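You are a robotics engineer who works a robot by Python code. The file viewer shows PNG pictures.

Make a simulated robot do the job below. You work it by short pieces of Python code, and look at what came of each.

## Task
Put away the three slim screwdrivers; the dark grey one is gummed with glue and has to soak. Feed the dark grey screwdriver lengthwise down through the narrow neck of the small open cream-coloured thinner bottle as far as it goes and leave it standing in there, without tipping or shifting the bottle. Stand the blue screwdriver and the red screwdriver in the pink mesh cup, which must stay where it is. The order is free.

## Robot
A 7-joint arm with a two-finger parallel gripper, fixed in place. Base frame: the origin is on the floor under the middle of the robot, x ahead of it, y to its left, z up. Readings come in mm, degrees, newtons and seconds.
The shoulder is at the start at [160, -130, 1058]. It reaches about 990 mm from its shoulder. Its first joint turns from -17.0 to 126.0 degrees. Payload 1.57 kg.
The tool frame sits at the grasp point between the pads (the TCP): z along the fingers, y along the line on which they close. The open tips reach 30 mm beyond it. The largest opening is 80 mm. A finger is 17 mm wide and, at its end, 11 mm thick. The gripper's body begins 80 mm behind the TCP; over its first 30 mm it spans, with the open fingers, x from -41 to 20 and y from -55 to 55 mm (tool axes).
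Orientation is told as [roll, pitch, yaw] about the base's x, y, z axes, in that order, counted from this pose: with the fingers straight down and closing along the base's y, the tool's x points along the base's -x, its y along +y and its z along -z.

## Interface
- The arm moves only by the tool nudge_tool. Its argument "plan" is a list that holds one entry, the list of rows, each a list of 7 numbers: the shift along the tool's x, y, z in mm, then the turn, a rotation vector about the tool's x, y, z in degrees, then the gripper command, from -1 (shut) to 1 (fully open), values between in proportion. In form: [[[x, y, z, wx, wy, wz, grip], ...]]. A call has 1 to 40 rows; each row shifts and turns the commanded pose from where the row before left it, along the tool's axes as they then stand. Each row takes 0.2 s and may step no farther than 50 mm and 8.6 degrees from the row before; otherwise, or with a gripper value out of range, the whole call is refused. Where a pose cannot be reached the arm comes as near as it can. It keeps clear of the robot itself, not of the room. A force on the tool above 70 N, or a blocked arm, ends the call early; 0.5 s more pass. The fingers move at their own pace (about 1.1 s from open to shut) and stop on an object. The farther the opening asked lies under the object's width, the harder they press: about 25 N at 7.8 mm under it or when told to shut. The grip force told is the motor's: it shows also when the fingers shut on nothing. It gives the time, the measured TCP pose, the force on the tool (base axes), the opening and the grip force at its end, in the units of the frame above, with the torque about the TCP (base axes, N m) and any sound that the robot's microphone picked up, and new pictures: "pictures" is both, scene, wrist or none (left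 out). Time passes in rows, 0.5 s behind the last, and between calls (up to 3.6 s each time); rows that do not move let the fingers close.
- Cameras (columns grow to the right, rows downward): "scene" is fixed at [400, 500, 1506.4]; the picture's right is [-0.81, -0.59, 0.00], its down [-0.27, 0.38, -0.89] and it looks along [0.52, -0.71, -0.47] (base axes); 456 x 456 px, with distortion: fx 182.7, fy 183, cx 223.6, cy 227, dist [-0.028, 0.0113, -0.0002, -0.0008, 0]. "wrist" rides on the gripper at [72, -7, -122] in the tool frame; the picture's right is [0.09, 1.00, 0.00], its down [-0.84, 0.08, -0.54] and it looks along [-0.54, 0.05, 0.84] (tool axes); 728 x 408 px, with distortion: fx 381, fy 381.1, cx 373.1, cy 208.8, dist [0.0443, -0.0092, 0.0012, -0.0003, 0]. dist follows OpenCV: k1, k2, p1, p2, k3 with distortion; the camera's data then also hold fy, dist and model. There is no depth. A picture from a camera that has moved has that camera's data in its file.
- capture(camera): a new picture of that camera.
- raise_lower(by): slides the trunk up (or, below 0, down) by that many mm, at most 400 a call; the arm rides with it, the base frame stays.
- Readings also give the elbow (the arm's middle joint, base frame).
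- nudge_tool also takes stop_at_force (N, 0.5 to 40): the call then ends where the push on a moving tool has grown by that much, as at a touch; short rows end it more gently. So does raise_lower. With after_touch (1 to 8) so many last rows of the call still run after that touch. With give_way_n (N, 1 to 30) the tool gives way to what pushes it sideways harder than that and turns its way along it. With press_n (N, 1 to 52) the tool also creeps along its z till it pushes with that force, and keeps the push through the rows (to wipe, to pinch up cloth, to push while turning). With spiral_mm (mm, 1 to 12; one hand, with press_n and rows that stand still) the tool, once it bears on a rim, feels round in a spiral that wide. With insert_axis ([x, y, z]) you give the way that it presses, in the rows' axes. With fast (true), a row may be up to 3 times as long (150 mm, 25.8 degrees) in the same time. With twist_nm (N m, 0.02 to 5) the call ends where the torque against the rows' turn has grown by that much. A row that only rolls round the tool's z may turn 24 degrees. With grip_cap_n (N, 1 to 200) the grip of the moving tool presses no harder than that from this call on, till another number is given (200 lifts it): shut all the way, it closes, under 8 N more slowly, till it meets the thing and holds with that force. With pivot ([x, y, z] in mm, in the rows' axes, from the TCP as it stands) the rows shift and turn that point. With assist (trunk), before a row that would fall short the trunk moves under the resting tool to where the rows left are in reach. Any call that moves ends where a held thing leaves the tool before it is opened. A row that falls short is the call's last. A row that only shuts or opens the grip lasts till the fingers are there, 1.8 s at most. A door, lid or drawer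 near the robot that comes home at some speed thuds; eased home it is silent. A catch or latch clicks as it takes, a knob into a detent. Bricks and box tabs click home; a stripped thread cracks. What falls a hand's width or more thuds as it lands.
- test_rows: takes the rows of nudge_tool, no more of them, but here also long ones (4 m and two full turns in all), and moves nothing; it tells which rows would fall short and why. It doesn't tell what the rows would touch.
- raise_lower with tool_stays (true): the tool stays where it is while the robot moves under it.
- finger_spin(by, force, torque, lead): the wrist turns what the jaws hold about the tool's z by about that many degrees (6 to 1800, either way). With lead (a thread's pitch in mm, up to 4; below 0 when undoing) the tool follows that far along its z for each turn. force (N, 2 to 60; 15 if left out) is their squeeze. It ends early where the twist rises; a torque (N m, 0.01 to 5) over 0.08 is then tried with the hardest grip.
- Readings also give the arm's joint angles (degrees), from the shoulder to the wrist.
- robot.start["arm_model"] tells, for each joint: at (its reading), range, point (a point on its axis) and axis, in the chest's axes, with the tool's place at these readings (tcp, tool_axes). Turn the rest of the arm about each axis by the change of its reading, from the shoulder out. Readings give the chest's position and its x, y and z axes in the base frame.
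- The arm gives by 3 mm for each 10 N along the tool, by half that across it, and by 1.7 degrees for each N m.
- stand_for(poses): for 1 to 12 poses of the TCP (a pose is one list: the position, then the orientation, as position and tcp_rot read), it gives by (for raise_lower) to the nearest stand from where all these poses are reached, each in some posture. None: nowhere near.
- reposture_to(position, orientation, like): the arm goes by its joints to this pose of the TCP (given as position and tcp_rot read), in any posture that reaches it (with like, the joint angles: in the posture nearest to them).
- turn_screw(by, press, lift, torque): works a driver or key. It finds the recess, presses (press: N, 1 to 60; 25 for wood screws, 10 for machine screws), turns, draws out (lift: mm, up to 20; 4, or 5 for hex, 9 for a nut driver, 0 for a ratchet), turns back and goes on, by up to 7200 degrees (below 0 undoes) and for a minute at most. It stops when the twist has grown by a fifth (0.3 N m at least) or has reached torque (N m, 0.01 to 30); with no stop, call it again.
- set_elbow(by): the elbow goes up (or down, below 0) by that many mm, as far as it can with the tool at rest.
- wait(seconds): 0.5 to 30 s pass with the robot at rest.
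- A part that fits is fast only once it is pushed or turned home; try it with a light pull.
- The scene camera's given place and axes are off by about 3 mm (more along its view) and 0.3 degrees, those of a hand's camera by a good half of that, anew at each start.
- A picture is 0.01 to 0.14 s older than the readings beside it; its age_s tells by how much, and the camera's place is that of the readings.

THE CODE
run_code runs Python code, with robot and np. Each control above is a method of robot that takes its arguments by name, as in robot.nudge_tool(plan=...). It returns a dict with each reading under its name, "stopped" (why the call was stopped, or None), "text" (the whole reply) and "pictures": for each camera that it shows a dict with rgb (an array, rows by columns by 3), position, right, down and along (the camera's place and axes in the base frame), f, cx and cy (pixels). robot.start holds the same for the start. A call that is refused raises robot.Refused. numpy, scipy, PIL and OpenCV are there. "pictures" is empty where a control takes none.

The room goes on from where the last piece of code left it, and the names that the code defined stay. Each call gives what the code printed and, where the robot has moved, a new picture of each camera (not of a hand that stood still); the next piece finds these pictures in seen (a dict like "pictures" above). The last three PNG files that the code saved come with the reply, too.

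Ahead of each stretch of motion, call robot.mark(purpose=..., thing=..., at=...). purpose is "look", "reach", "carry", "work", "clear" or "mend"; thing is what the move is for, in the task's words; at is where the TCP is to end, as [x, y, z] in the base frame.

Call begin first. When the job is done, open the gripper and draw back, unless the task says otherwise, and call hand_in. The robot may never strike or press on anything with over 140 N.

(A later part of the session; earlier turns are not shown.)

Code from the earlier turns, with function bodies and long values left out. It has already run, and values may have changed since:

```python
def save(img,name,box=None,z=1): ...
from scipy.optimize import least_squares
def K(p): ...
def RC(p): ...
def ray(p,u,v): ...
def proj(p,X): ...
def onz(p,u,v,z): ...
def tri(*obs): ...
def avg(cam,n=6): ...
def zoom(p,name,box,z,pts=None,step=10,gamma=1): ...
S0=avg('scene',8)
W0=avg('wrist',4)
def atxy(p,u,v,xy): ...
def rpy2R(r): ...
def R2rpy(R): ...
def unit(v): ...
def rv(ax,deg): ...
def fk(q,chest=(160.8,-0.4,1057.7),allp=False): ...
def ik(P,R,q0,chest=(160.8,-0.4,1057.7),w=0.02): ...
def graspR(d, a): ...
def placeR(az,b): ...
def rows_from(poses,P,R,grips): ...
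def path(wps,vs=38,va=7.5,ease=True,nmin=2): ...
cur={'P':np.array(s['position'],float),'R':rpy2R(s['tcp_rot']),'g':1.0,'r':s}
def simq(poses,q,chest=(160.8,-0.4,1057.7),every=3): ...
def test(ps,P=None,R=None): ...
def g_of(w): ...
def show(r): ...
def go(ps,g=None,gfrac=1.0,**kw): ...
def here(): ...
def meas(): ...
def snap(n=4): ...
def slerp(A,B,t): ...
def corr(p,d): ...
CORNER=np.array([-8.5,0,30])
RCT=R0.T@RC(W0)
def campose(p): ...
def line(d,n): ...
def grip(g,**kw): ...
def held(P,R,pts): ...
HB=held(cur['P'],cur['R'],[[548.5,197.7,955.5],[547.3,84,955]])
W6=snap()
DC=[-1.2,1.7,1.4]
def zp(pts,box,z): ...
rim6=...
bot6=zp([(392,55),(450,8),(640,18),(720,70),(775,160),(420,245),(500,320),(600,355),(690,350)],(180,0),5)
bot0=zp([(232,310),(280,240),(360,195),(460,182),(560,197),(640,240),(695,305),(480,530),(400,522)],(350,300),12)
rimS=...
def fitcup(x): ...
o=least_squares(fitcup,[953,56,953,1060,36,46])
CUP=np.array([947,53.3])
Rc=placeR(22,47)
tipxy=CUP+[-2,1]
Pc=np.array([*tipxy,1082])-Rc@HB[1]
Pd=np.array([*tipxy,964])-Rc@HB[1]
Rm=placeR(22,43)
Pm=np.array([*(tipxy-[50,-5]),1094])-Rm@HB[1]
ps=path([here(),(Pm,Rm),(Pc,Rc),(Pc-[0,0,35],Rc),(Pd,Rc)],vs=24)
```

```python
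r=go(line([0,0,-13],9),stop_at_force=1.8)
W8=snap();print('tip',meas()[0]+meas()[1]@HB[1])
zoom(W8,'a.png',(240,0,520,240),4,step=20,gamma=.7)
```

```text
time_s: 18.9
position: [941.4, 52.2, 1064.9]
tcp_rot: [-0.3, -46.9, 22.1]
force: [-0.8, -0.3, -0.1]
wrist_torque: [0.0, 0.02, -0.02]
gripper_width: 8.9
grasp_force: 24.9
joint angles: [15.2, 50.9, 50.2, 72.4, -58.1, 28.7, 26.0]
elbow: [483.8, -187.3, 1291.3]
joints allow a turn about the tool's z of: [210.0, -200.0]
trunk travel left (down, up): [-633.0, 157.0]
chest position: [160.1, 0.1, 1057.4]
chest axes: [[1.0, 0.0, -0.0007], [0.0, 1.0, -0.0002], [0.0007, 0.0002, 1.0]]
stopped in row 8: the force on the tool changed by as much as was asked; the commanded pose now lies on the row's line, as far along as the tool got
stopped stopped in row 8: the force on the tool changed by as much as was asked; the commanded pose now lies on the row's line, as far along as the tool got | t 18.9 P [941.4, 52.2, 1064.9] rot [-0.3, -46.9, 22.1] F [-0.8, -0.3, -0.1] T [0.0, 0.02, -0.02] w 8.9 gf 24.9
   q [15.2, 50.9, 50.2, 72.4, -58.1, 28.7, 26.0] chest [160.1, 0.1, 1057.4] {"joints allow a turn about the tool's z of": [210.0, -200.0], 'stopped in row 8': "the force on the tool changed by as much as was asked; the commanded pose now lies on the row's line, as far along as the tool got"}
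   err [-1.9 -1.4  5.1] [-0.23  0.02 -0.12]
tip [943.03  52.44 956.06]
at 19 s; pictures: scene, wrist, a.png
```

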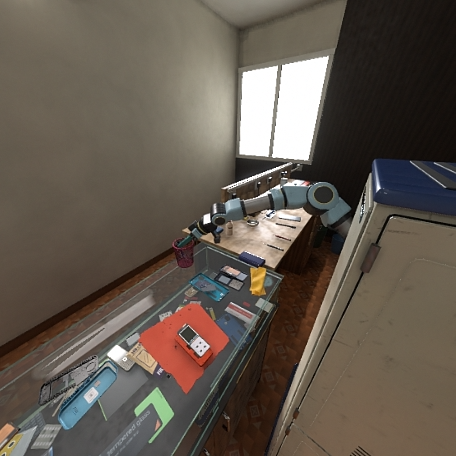

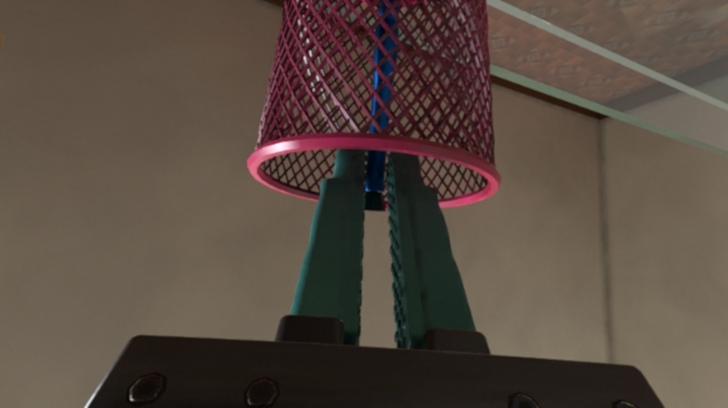

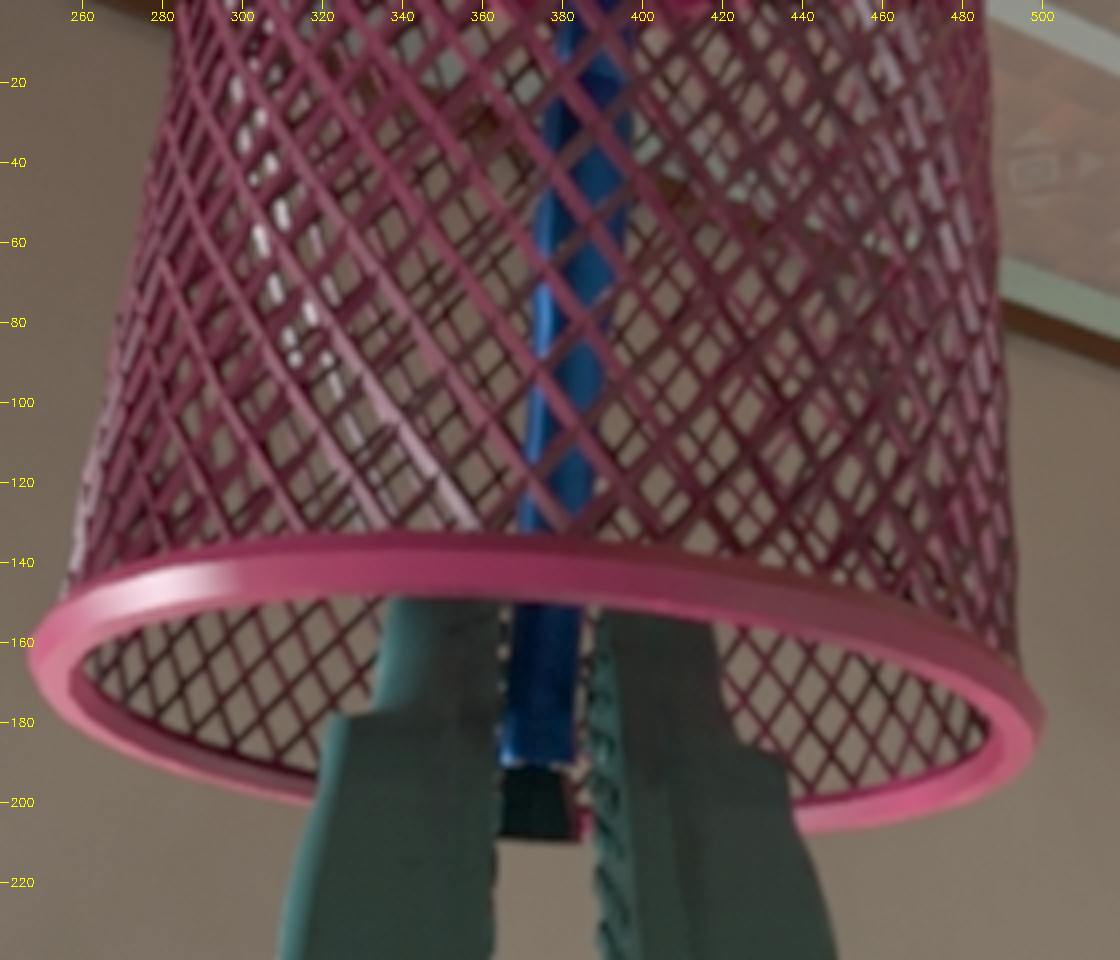

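```python
cur['P']=np.array([Pd[0],Pd[1],1064.0]);cur['R']=Rc
Pu=cur['P']+np.array([-35,-14,55])
robot.mark(purpose='clear',thing='blue screwdriver',at=[*map(float,Pu)])
r=grip(g_of(20))
W9=snap()
zoom(W9,'a.png',(240,0,520,240),4,step=20,gamma=.7)
for z in (951,):
    A=corr(W0,DC)
    print('red',onz(A,55,139.5,z+5),onz(A,84,210.5,z+5),'grey',onz(A,150,147.5,z+5),onz(A,168,216.5,z+5),'blue',onz(A,528.7,141.2,z+5),onz(A,446,133,z+5))
    print('edge',onz(A,50,126.5,z),onz(A,150,137,z))
```

```text
stopped None | t 19.5 P [942.2, 53.1, 1065.1] rot [-0.3, -46.9, 22.1] F [-0.1, -0.6, -0.1] T [-0.01, 0.05, -0.03] w 19.9 gf 0.0
   q [15.2, 51.1, 50.3, 72.2, -58.0, 28.8, 25.8] chest [160.1, 0.1, 1057.4] {'mean force': [0.31, -0.26, 0.06], "joints allow a turn about the tool's z of": [210.0, -200.0]}
red [ 606.58 -430.68  956.  ] [ 719.52 -428.82  956.  ] grey [ 606.25 -310.91  956.  ] [ 719.71 -309.38  956.  ] blue [549.38 199.88 956.  ] [547.62  86.37 956.  ]
edge [ 590.8  -434.64  951.  ] [ 593.07 -310.36  951.  ]
at 19 s; pictures: scene, wrist, a.png
```

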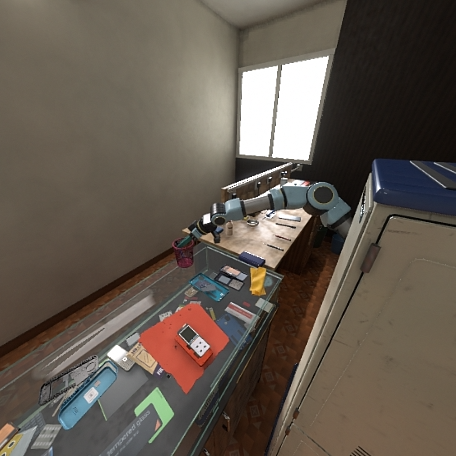

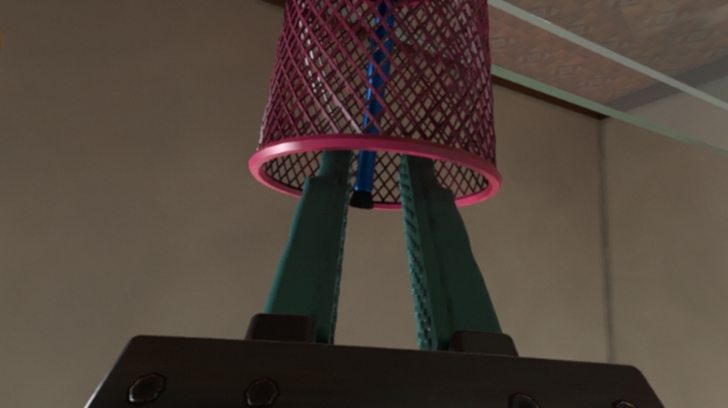

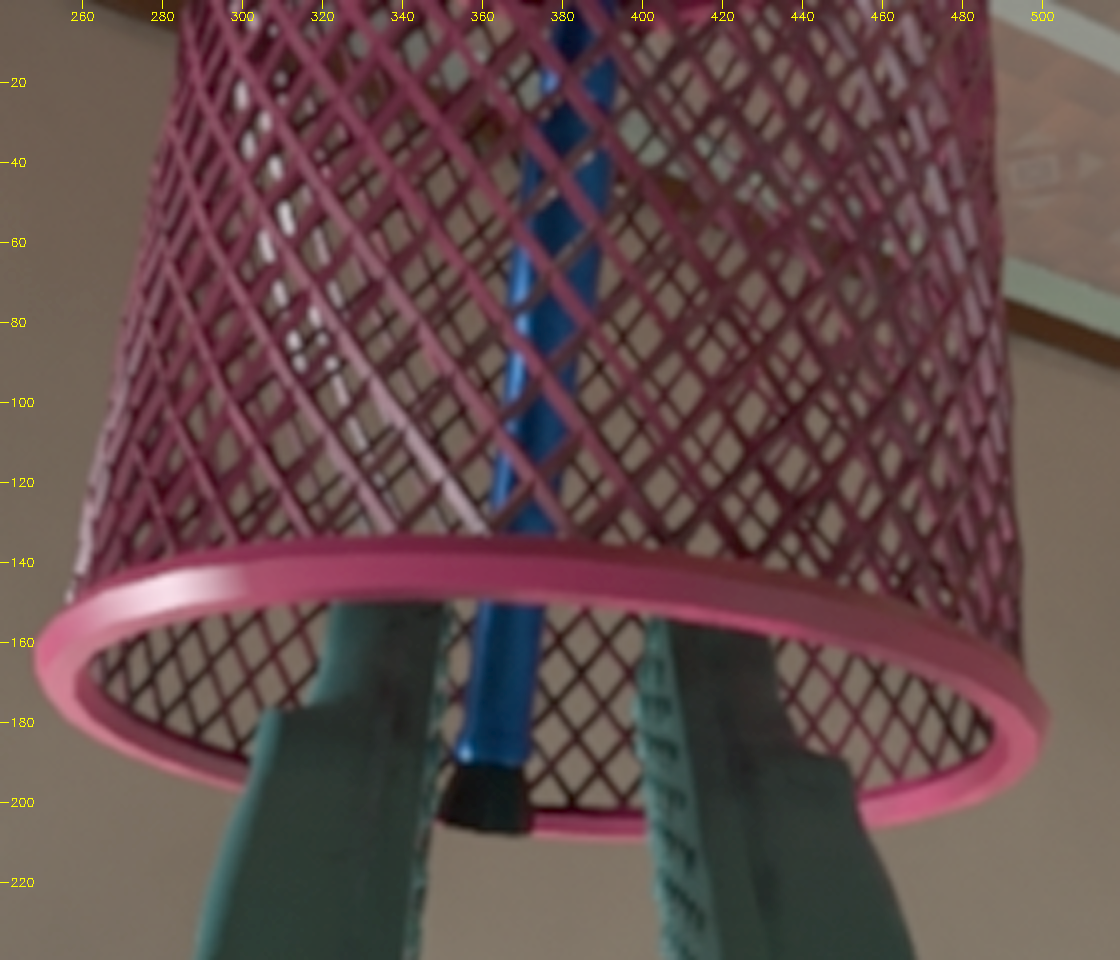

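```python
def fakecam(P,R):
    p=dict(W0);C=R@RCT;p['position']=P+R@np.array([72,-7,-122]);p['right'],p['down'],p['along']=C.T;return p
Rr=graspR([1,0.012],68)
Pr=np.array([606.5+27,-430.3,951.5])-Rr@CORNER
Pr0=Pr+[-12,0,50]
BOT=np.array([937,-298,1052.])
def rolled(az,b,roll): return placeR(az,b)@rv([0,0,1],roll)
wps=[here(),(Pu,Rc),(np.array([810,-130,1160.]),rolled(0,42,60)),(np.array([670,-330,1110.]),rolled(-4,54,130)),(Pr0,Rr)]
psA=path(wps)
print(len(psA),test(psA+[(Pr,Rr)]))
for i,(p,r_) in enumerate(psA):
    c=fakecam(p,r_);print(i,p.round(0),proj(c,[BOT,BOT-[0,0,100]]).round(0).tolist(),int(np.linalg.norm(c['position']-BOT)),'cup',proj(c,[*CUP,1010]).round(0).tolist())
simq(psA,np.array(cur['r']['joint angles']))
```

```text
31 every row is in reach
0 [ 937.   52. 1074.] [[2.5072670374094832e+17, 6.0373908705792696e+16], [8981853.0, 5094165.0]] 321 cup [[377.0, 50.0]]
1 [ 924.   47. 1098.] [[8046954.0, 2488990.0], [334767.0, 213545.0]] 327 cup [[377.0, 21.0]]
2 [ 901.   34. 1124.] [[27604.0, 10148.0], [8731.0, 6018.0]] 335 cup [[383.0, 11.0]]
3 [ 881.   11. 1136.] [[-370.0, -17.0], [-319.0, -220.0]] 343 cup [[402.0, 23.0]]
4 [ 869.   -7. 1143.] [[-386.0, 26.0], [-316.0, -170.0]] 350 cup [[422.0, 25.0]]
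5 [ 861.  -23. 1148.] [[-217.0, 106.0], [-186.0, -61.0]] 356 cup [[442.0, 21.0]]
6 [ 854.  -38. 1151.] [[-91.0, 159.0], [-83.0, 15.0]] 361 cup [[462.0, 11.0]]
7 [ 848.  -53. 1154.] [[3.0, 193.0], [-3.0, 68.0]] 365 cup [[482.0, -5.0]]
8 [ 841.  -68. 1156.] [[76.0, 217.0], [61.0, 106.0]] 368 cup [[501.0, -27.0]]
9 [ 835.  -82. 1158.] [[137.0, 232.0], [114.0, 132.0]] 370 cup [[518.0, -55.0]]
10 [ 828.  -96. 1159.] [[189.0, 241.0], [160.0, 150.0]] 371 cup [[534.0, -91.0]]
11 [ 821. -111. 1160.] [[236.0, 244.0], [200.0, 162.0]] 372 cup [[547.0, -134.0]]
12 [ 813. -126. 1160.] [[278.0, 243.0], [236.0, 168.0]] 371 cup [[555.0, -185.0]]
13 [ 803. -141. 1160.] [[317.0, 236.0], [269.0, 169.0]] 370 cup [[558.0, -247.0]]
14 [ 792. -158. 1158.] [[353.0, 223.0], [299.0, 163.0]] 368 cup [[555.0, -321.0]]
15 [ 779. -177. 1156.] [[387.0, 204.0], [326.0, 153.0]] 366 cup [[543.0, -408.0]]
16 [ 765. -197. 1152.] [[417.0, 178.0], [349.0, 136.0]] 363 cup [[517.0, -504.0]]
17 [ 750. -218. 1148.] [[443.0, 146.0], [367.0, 115.0]] 360 cup [[471.0, -595.0]]
18 [ 734. -241. 1142.] [[463.0, 106.0], [380.0, 90.0]] 359 cup [[405.0, -652.0]]
19 [ 718. -263. 1135.] [[476.0, 61.0], [387.0, 61.0]] 360 cup [[327.0, -639.0]]
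20 [ 702. -285. 1128.] [[480.0, 12.0], [387.0, 32.0]] 362 cup [[259.0, -550.0]]
21 [ 687. -306. 1120.] [[474.0, -37.0], [381.0, 5.0]] 367 cup [[205.0, -455.0]]
22 [ 673. -326. 1112.] [[458.0, -82.0], [370.0, -18.0]] 374 cup [[137.0, -447.0]]
23 [ 660. -343. 1103.] [[435.0, -120.0], [356.0, -34.0]] 382 cup [[38.0, -499.0]]
24 [ 648. -360. 1092.] [[407.0, -152.0], [341.0, -46.0]] 391 cup [[-59.0, -524.0]]
25 [ 637. -376. 1080.] [[376.0, -177.0], [325.0, -53.0]] 401 cup [[-132.0, -497.0]]
26 [ 626. -391. 1066.] [[340.0, -194.0], [307.0, -57.0]] 412 cup [[-174.0, -432.0]]
27 [ 616. -405. 1051.] [[302.0, -202.0], [289.0, -57.0]] 425 cup [[-193.0, -348.0]]
28 [ 606. -419. 1035.] [[262.0, -202.0], [269.0, -53.0]] 438 cup [[-195.0, -260.0]]
29 [ 599. -427. 1025.] [[236.0, -197.0], [256.0, -49.0]] 448 cup [[-192.0, -205.0]]
30 [ 597. -431. 1021.] [[227.0, -194.0], [251.0, -47.0]] 452 cup [[-190.0, -185.0]]
0 [ 937.   52. 1074.] [ 16.  50.  51.  73. -58.  29.  26.] 0.0 elbow [ 482. -190. 1297.]
3 [ 881.   11. 1136.] [ 25.  38.  54.  84. -52.  29.  32.] 0.0 elbow [ 418. -214. 1359.]
6 [ 854.  -38. 1151.] [ 27.  31.  49.  89. -45.  29.  51.] 0.0 elbow [ 376. -208. 1392.]
9 [ 835.  -82. 1158.] [ 28.  26.  44.  92. -39.  29.  68.] 0.0 elbow [ 349. -201. 1409.]
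12 [ 813. -126. 1160.] [ 30.  21.  40.  96. -32.  28.  84.] 0.0 elbow [ 323. -196. 1423.]
15 [ 779. -177. 1156.] [ 35.  16.  37. 103. -24.  23.  96.] 0.0 elbow [ 287. -191. 1438.]
18 [ 734. -241. 1142.] [ 50.  11.  41. 113.  -8.  12.  98.] 0.0 elbow [ 248. -194. 1448.]
21 [ 687. -306. 1120.] [ 86.  15.  70. 123.   6.   2.  96.] 0.0 elbow [ 205. -248. 1443.]
24 [ 648. -360. 1092.] [102.  30.  81. 128.   8.  -6. 100.] 0.0 elbow [ 153. -343. 1403.]
27 [ 616. -405. 1051.] [109.  49.  82. 131.   8. -10. 103.] 0.0 elbow [  96. -436. 1316.]
30 [ 597. -431. 1021.] [112.  62.  81. 132.   7. -12. 105.] 0.0 elbow [  59. -476. 1243.]
at 19 s; pictures: scene, wrist
```

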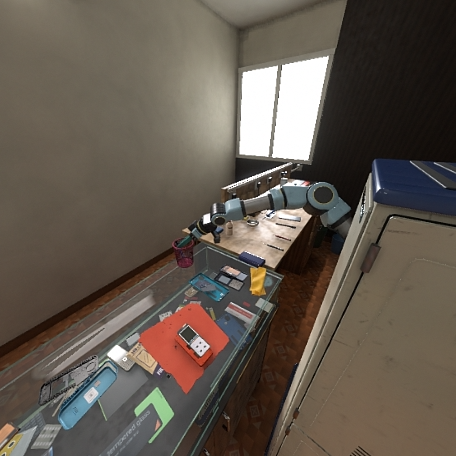

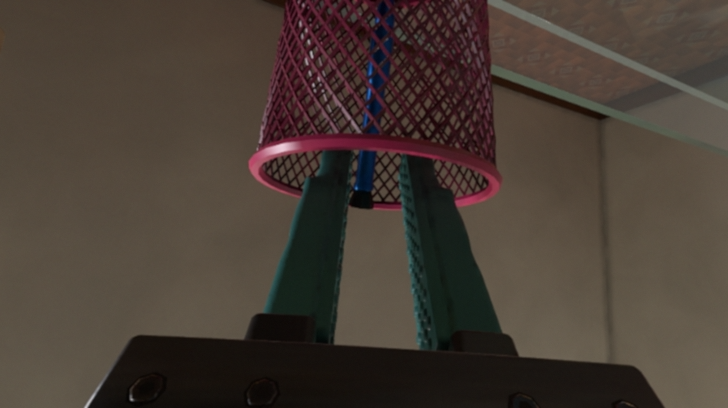

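```python
ps=path([here(),(Pu,Rc),psA[11]])
print(test(ps))
robot.mark(purpose='clear',thing='blue screwdriver',at=[*map(float,psA[11][0])])
r=go(ps)
W10=snap();W10['C']=here();S10=avg('scene',4)
zoom(W10,'a.png',(170,125,290,275),8,step=10,gamma=.8,pts=proj(corr(W10,DC),[BOT,BOT-[0,0,100]]))
zoom(S10,'b.png',(160,225,210,280),16,step=5)
```

```text
every row is in reach
stopped None | t 22.6 P [819.2, -112.2, 1161.0] rot [35.5, -24.6, -58.0] F [0.0, -0.1, -0.3] T [-0.01, -0.06, 0.02] w 19.9 gf 0.1
   q [29.1, 22.2, 40.6, 94.1, -33.3, 29.1, 77.5] chest [160.0, 0.0, 1057.7] {"joints allow a turn about the tool's z of": [130.0, -270.0]}
   err [-1.9 -1.4  1.4] [ 0.06  0.06 -0.12]
at 23 s; pictures: scene, wrist, a.png, b.png
```

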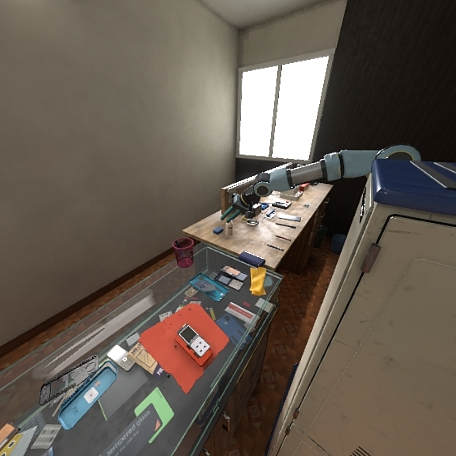

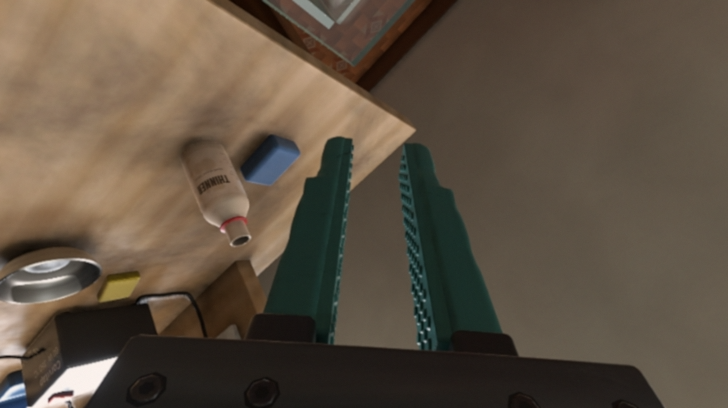

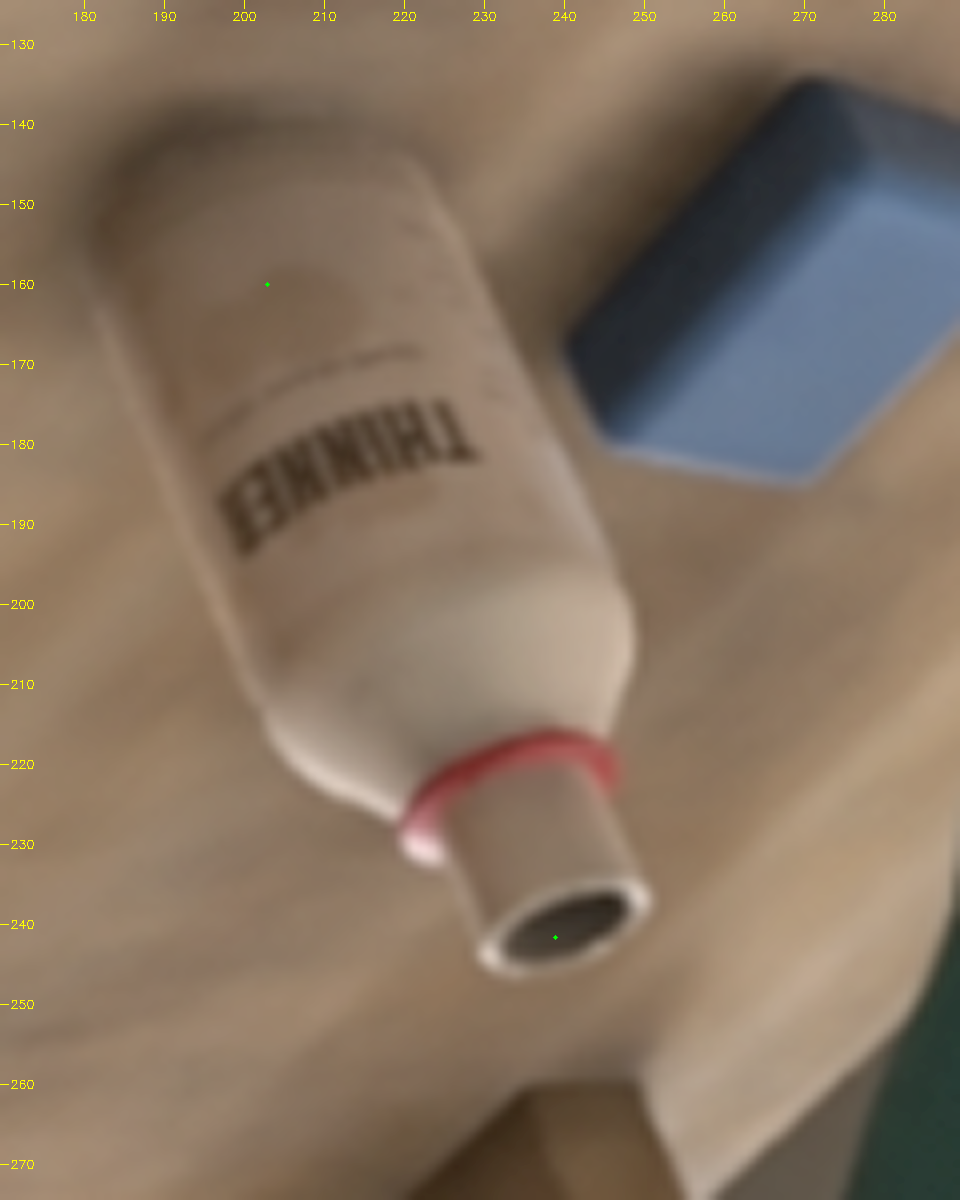

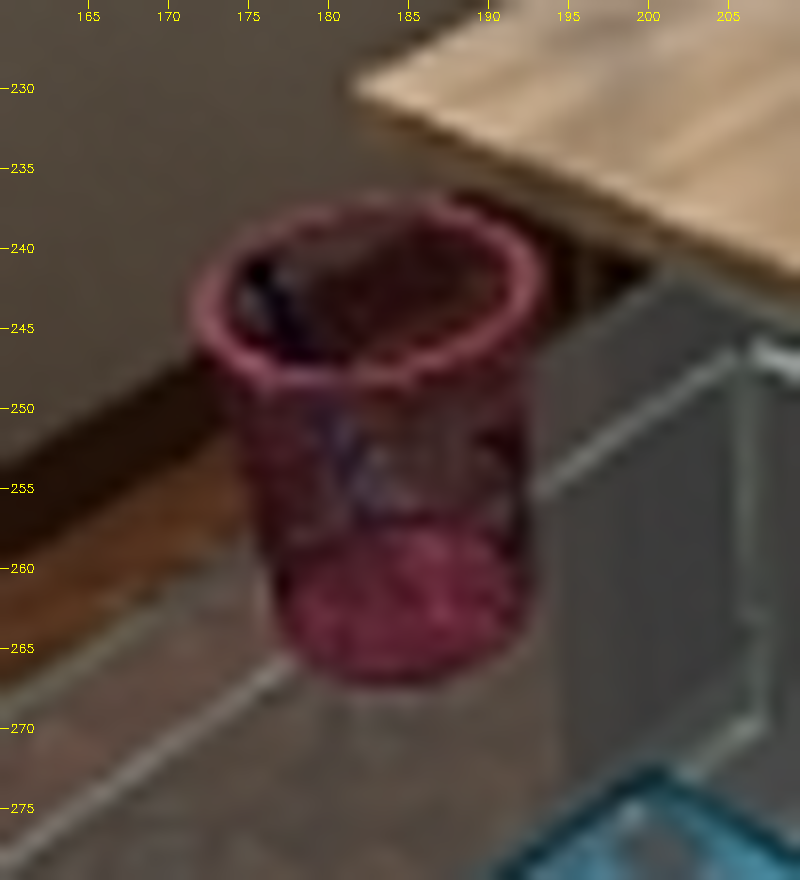

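```python
ps=path([here(),(np.array([670,-330,1110.]),rolled(-4,54,130)),(Pr0,Rr)])
t=test(ps+[(Pr,Rr)]);print(len(ps),t)
robot.mark(purpose='reach',thing='red screwdriver',at=[*map(float,Pr)])
if 'every row' in t:
    r=go(ps,g_of(30))
    W11=snap();W11['C']=here();S11=avg('scene',4)
    zoom(W11,'a.png',(290,0,470,220),5,step=10,gamma=.8,pts=proj(corr(W11,DC),[[606.6,-430.7,956],[719.5,-428.8,956]]))
    zoom(S11,'b.png',(250,150,390,280),7)
```

```text
20 every row is in reach
stopped None | t 27.6 P [597.0, -430.5, 1019.9] rot [-0.5, 68.0, -179.8] F [-0.3, -0.1, 0.2] T [0.01, -0.01, -0.06] w 28.9 gf 0.0
   q [113.0, 63.4, 82.4, 132.3, 14.5, -12.5, 96.8] chest [160.7, -0.3, 1057.8] {"joints allow a turn about the tool's z of": [150.0, -360.0]}
   err [ 0.1  0.1 -0.7] [ 0.19  0.   -0.02]
at 28 s; pictures: scene, wrist, a.png, b.png
```

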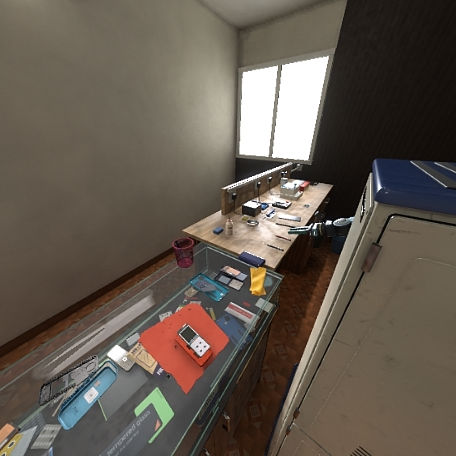

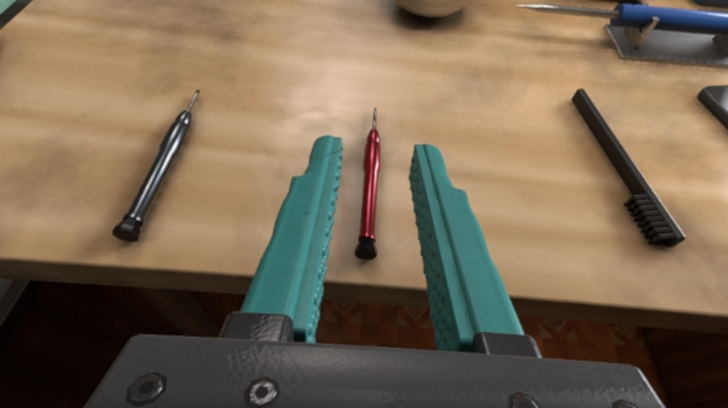

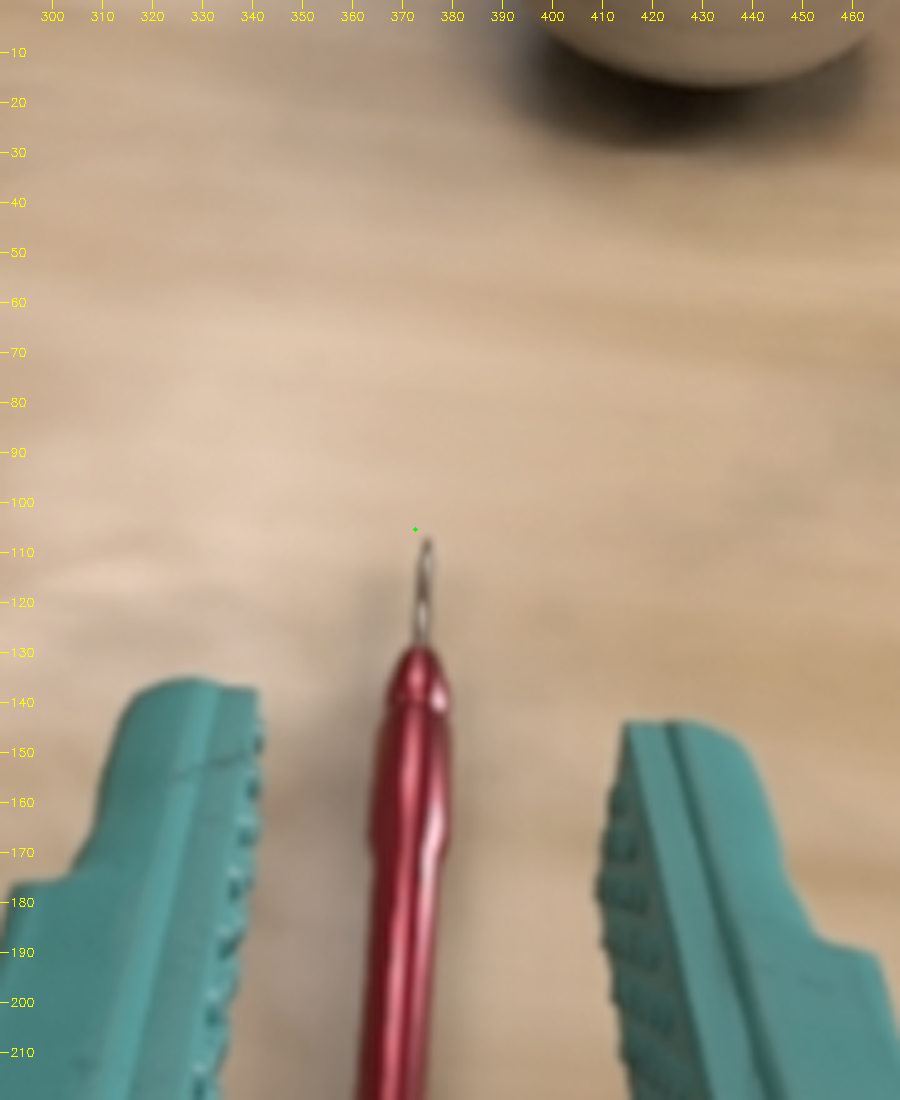

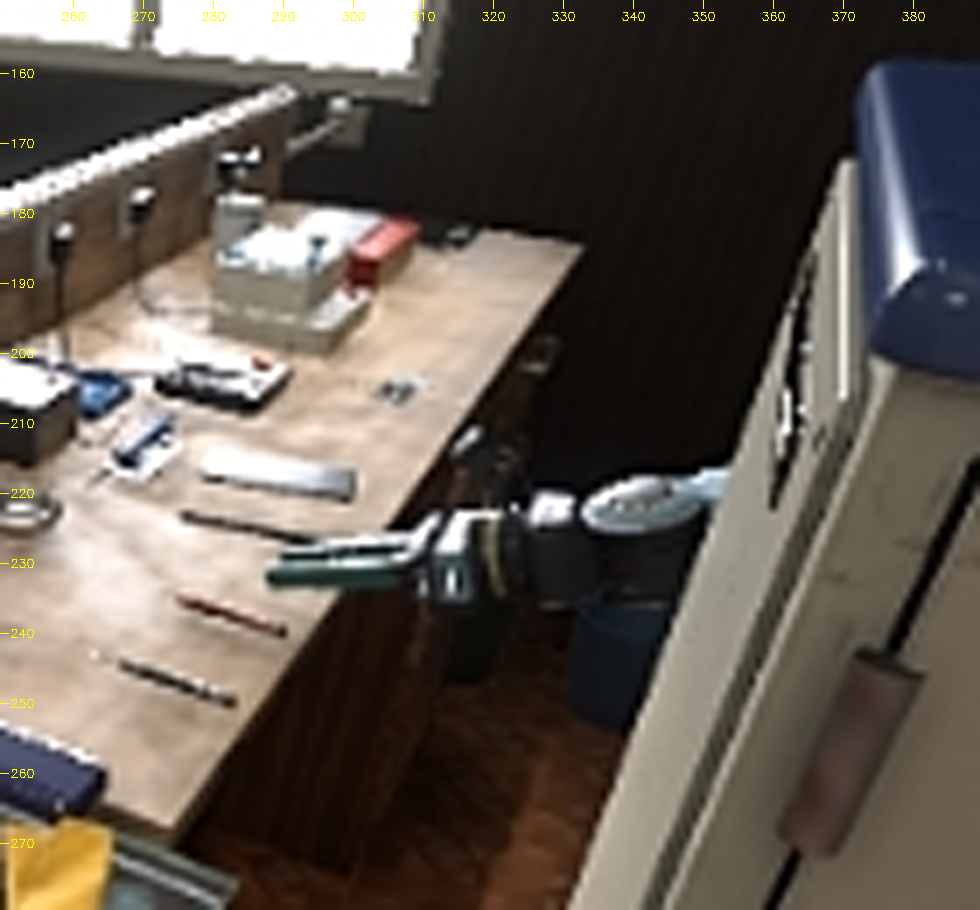

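```python
zoom(W11,'a.png',(330,200,410,280),12,step=5,gamma=.6,pts=proj(corr(W11,DC),[[606.6,-430.7,956]]))
zoom(W11,'b.png',(100,80,220,250),7,step=10,gamma=.6,pts=proj(corr(W11,DC),[[606.25,-310.9,956],[719.7,-309.4,956]]))
print(campose(W11)[0],R2rpy(campose(W11)[1]),cur['P'])
```

```text
[ 595.93 -431.05 1020.1 ] [  -0.71   68.06 -179.98] [ 596.87 -430.6  1020.62]
at 28 s; pictures: a.png, b.png
```

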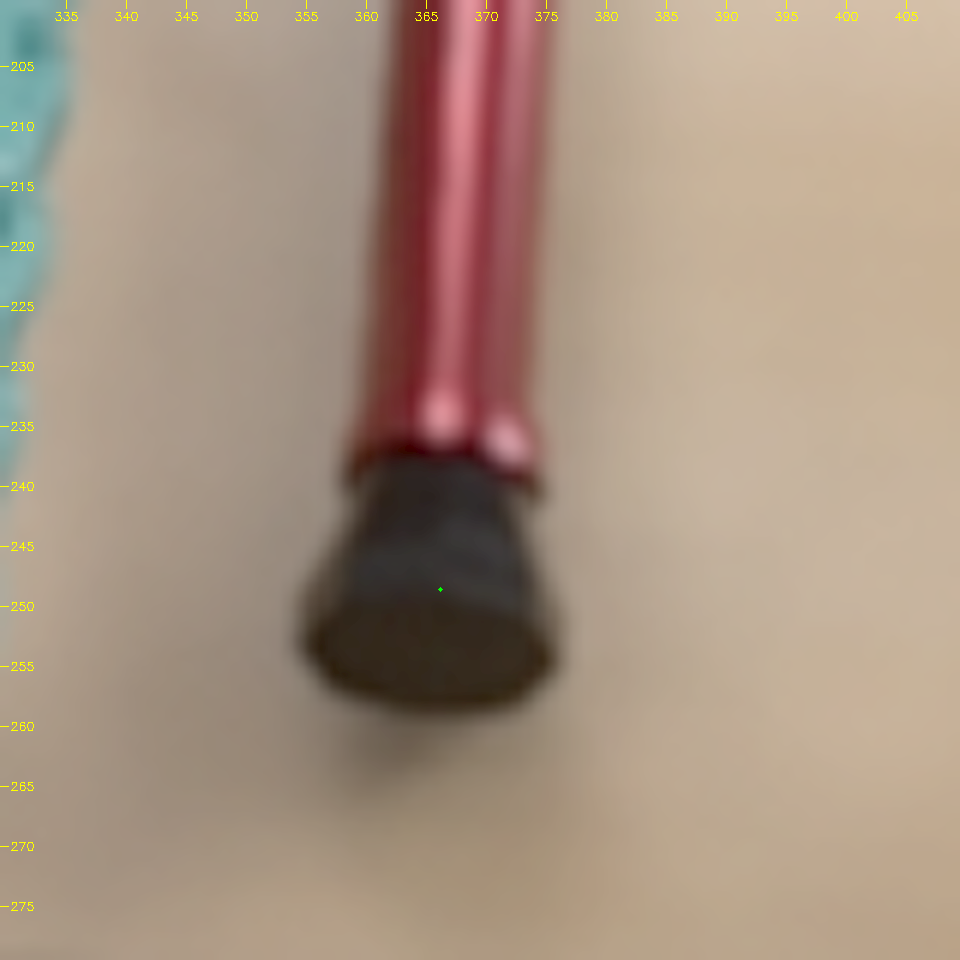

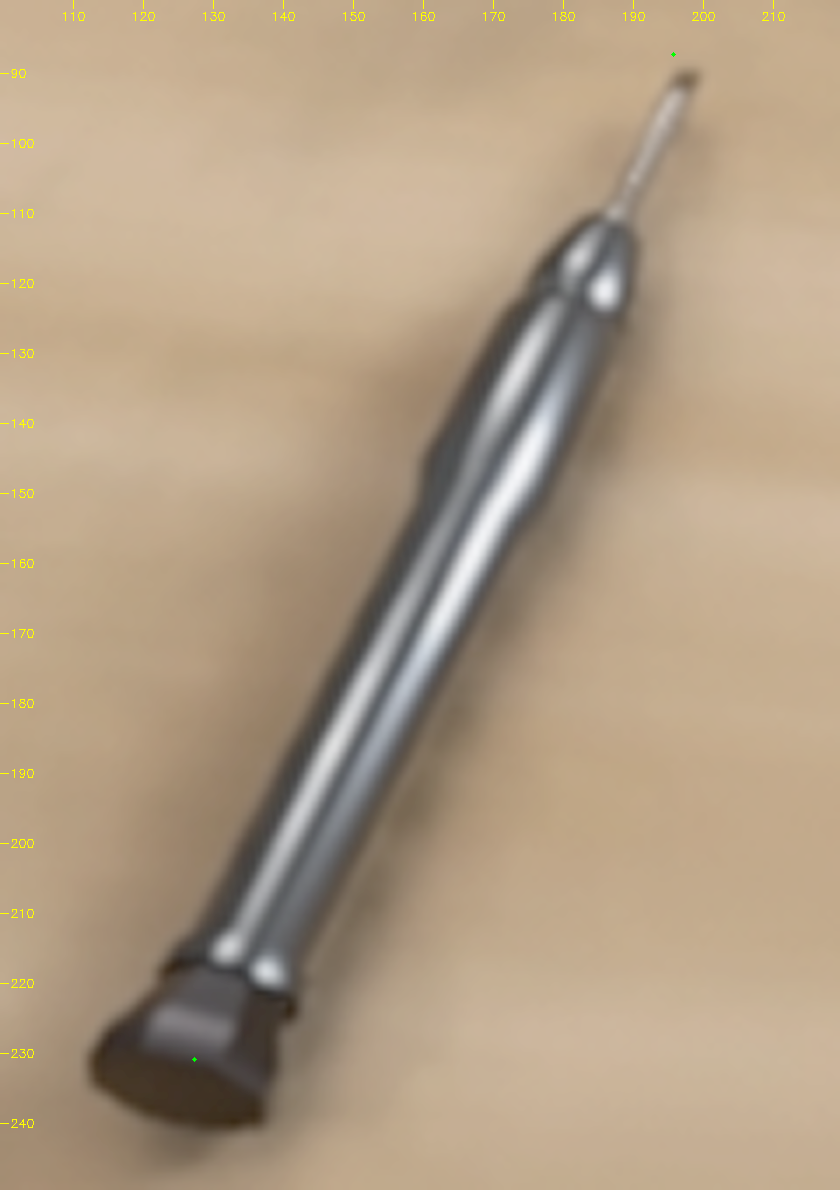

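```python
A=corr(W0,DC)
for B in (corr(W11,DC),corr(fakecam(*meas()),DC)):
    for n,a,b in (('red cap',(55.5,140),(365.3,254)),('red tip',(84,210.7),(375,107.3)),('grey cap',(150,148.2),(125,235)),('grey tip',(168,216.7),(197.8,90))):
        print(n,tri((A,*a),(B,*b)),onz(B,*b,955))
```

```text
red cap (array([ 605.97, -430.56,  954.78]), [1.7, 1.7]) [ 603.93 -430.44  955.  ]
red tip (array([ 721.41, -430.76,  953.34]), [0.4, 0.4]) [ 718.88 -430.57  955.  ]
grey cap (array([ 605.45, -310.54,  956.25]), [1.5, 1.5]) [ 604.38 -310.14  955.  ]
grey tip (array([ 720.68, -310.13,  954.04]), [0.7, 0.7]) [ 718.46 -310.87  955.  ]
red cap (array([ 605.97, -430.03,  955.63]), [1.3, 1.3]) [ 604.83 -429.97  955.  ]
red tip (array([ 720.98, -430.25,  954.09]), [0.3, 0.3]) [ 719.51 -430.11  955.  ]
grey cap (array([ 605.76, -310.53,  956.46]), [1.2, 1.2]) [ 605.23 -309.89  955.  ]
grey tip (array([ 720.72, -310.12,  954.21]), [0.6, 0.6]) [ 718.92 -310.73  955.  ]
at 28 s; pictures: none, as the robot has not moved
```

```python
Rr=graspR([1,0.0],68)
Pr=np.array([605+27.5,-430.2,951.3])-Rr@CORNER
robot.mark(purpose='reach',thing='red screwdriver',at=[*map(float,Pr)])
ps=path([here(),(Pr+[0,0,3],Rr)],vs=6)+[(Pr+[0,0,z],Rr) for z in (2,1,0)]
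r=go(ps,g_of(24),gfrac=.2,stop_at_force=2.5)
print('corner',meas()[0]+meas()[1]@CORNER)
W12=snap();W12['C']=here();P,R=campose(W12);print(P+R@CORNER)
zoom(W12,'a.png',(300,20,460,240),5,step=10,gamma=.8,pts=proj(corr(W12,DC),[[605,-430.2,955],[720,-430.3,954.5]]))
```

```text
stopped None | t 30.9 P [607.9, -430.6, 972.3] rot [-0.9, 68.0, 179.5] F [0.4, 0.3, -0.3] T [0.01, 0.01, 0.0] w 23.3 gf 0.1
   q [109.1, 70.2, 77.7, 131.6, 11.0, -17.2, 93.7] chest [160.7, -0.3, 1057.8] {"joints allow a turn about the tool's z of": [150.0, -360.0]}
   err [ 0.  -0.4  1.9] [ 0.34 -0.    0.33]
corner [ 632.53 -430.34  953.18]
[ 631.87 -431.81  954.11]
at 31 s; pictures: scene, wrist, a.png
```

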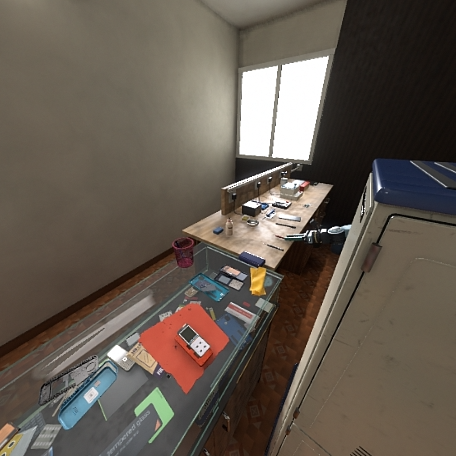

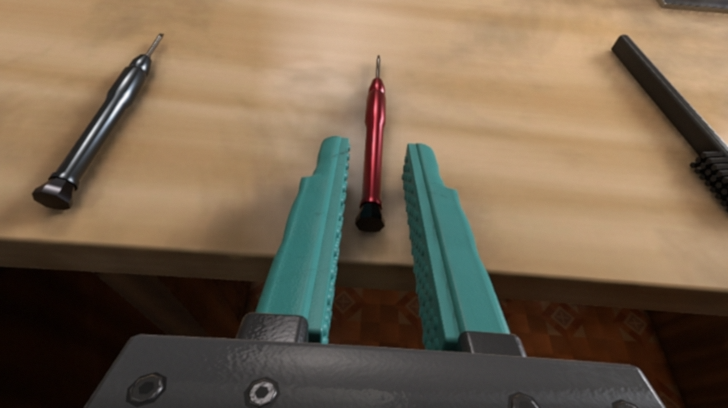

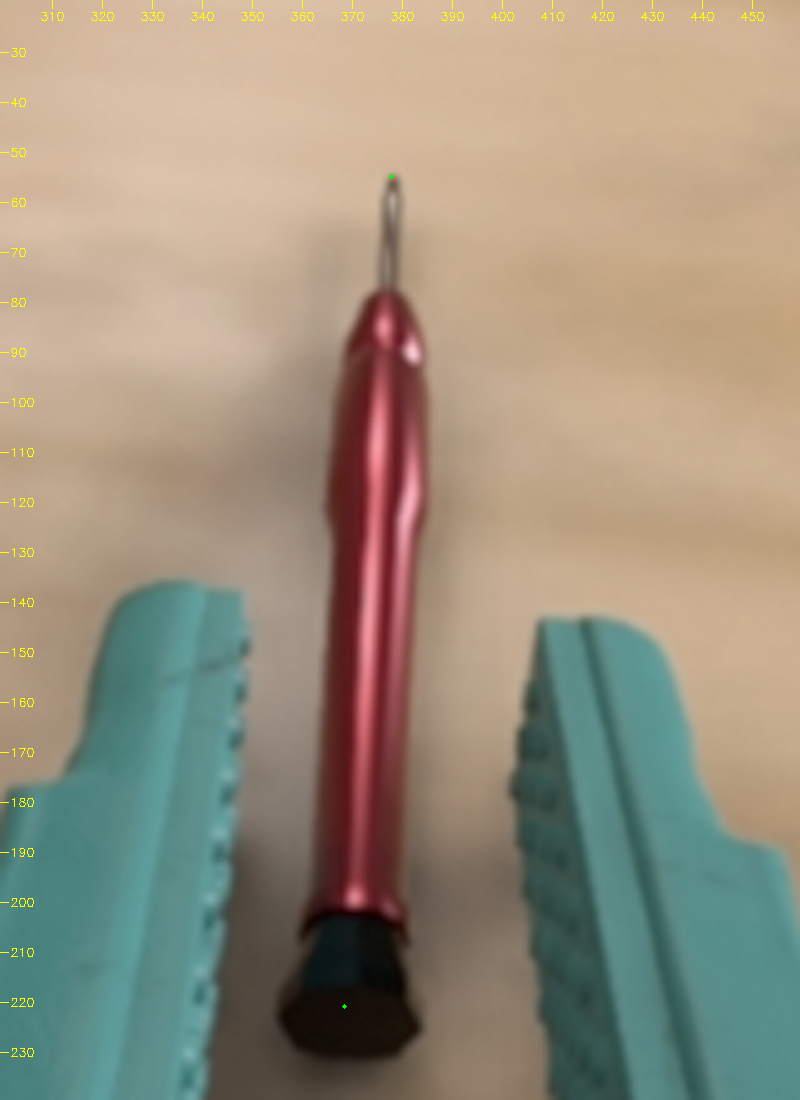

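```python
Pbefore=cur['P'].copy()
r=go(line([0,0,-4.5],6),stop_at_force=1.8)
print('corner',meas()[0]+meas()[1]@CORNER)
W13=snap();W13['C']=here();P,R=campose(W13);print(P+R@CORNER)
zoom(W13,'a.png',(300,20,460,240),5,step=10,gamma=.8,pts=proj(corr(W13,DC),[[605,-430.2,955],[720,-430.3,954.5]]))
```

```text
time_s: 32.8
position: [607.3, -431.2, 969.2]
tcp_rot: [-0.6, 68.0, 179.6]
force: [0.6, 0.2, 2.5]
wrist_torque: [-0.02, -0.06, 0.03]
gripper_width: 23.3
grasp_force: 0.1
joint angles: [109.1, 70.8, 77.5, 131.7, 10.6, -17.5, 93.4]
elbow: [70.9, -505.0, 1179.6]
joints allow a turn about the tool's z of: [150.0, -360.0]
trunk travel left (down, up): [-633.0, 157.0]
chest position: [160.6, -0.2, 1057.9]
chest axes: [[1.0, 0.0, -0.0002], [0.0, 1.0, 0.0004], [0.0002, -0.0004, 1.0]]
stopped in row 6: the force on the tool changed by as much as was asked; the commanded pose now lies on the row's line, as far along as the tool got
stopped stopped in row 6: the force on the tool changed by as much as was asked; the commanded pose now lies on the row's line, as far along as the tool got | t 32.8 P [607.3, -431.2, 969.2] rot [-0.6, 68.0, 179.6] F [0.6, 0.2, 2.5] T [-0.02, -0.06, 0.03] w 23.3 gf 0.1
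   q [109.1, 70.8, 77.5, 131.7, 10.6, -17.5, 93.4] chest [160.6, -0.2, 1057.9] {"joints allow a turn about the tool's z of": [150.0, -360.0], 'stopped in row 6': "the force on the tool changed by as much as was asked; the commanded pose now lies on the row's line, as far along as the tool got"}
   err [-0.6 -1.   3.3] [ 0.22 -0.    0.16]
corner [ 631.93 -431.06  950.08]
[ 631.25 -431.01  949.79]
at 33 s; pictures: scene, wrist, a.png
```

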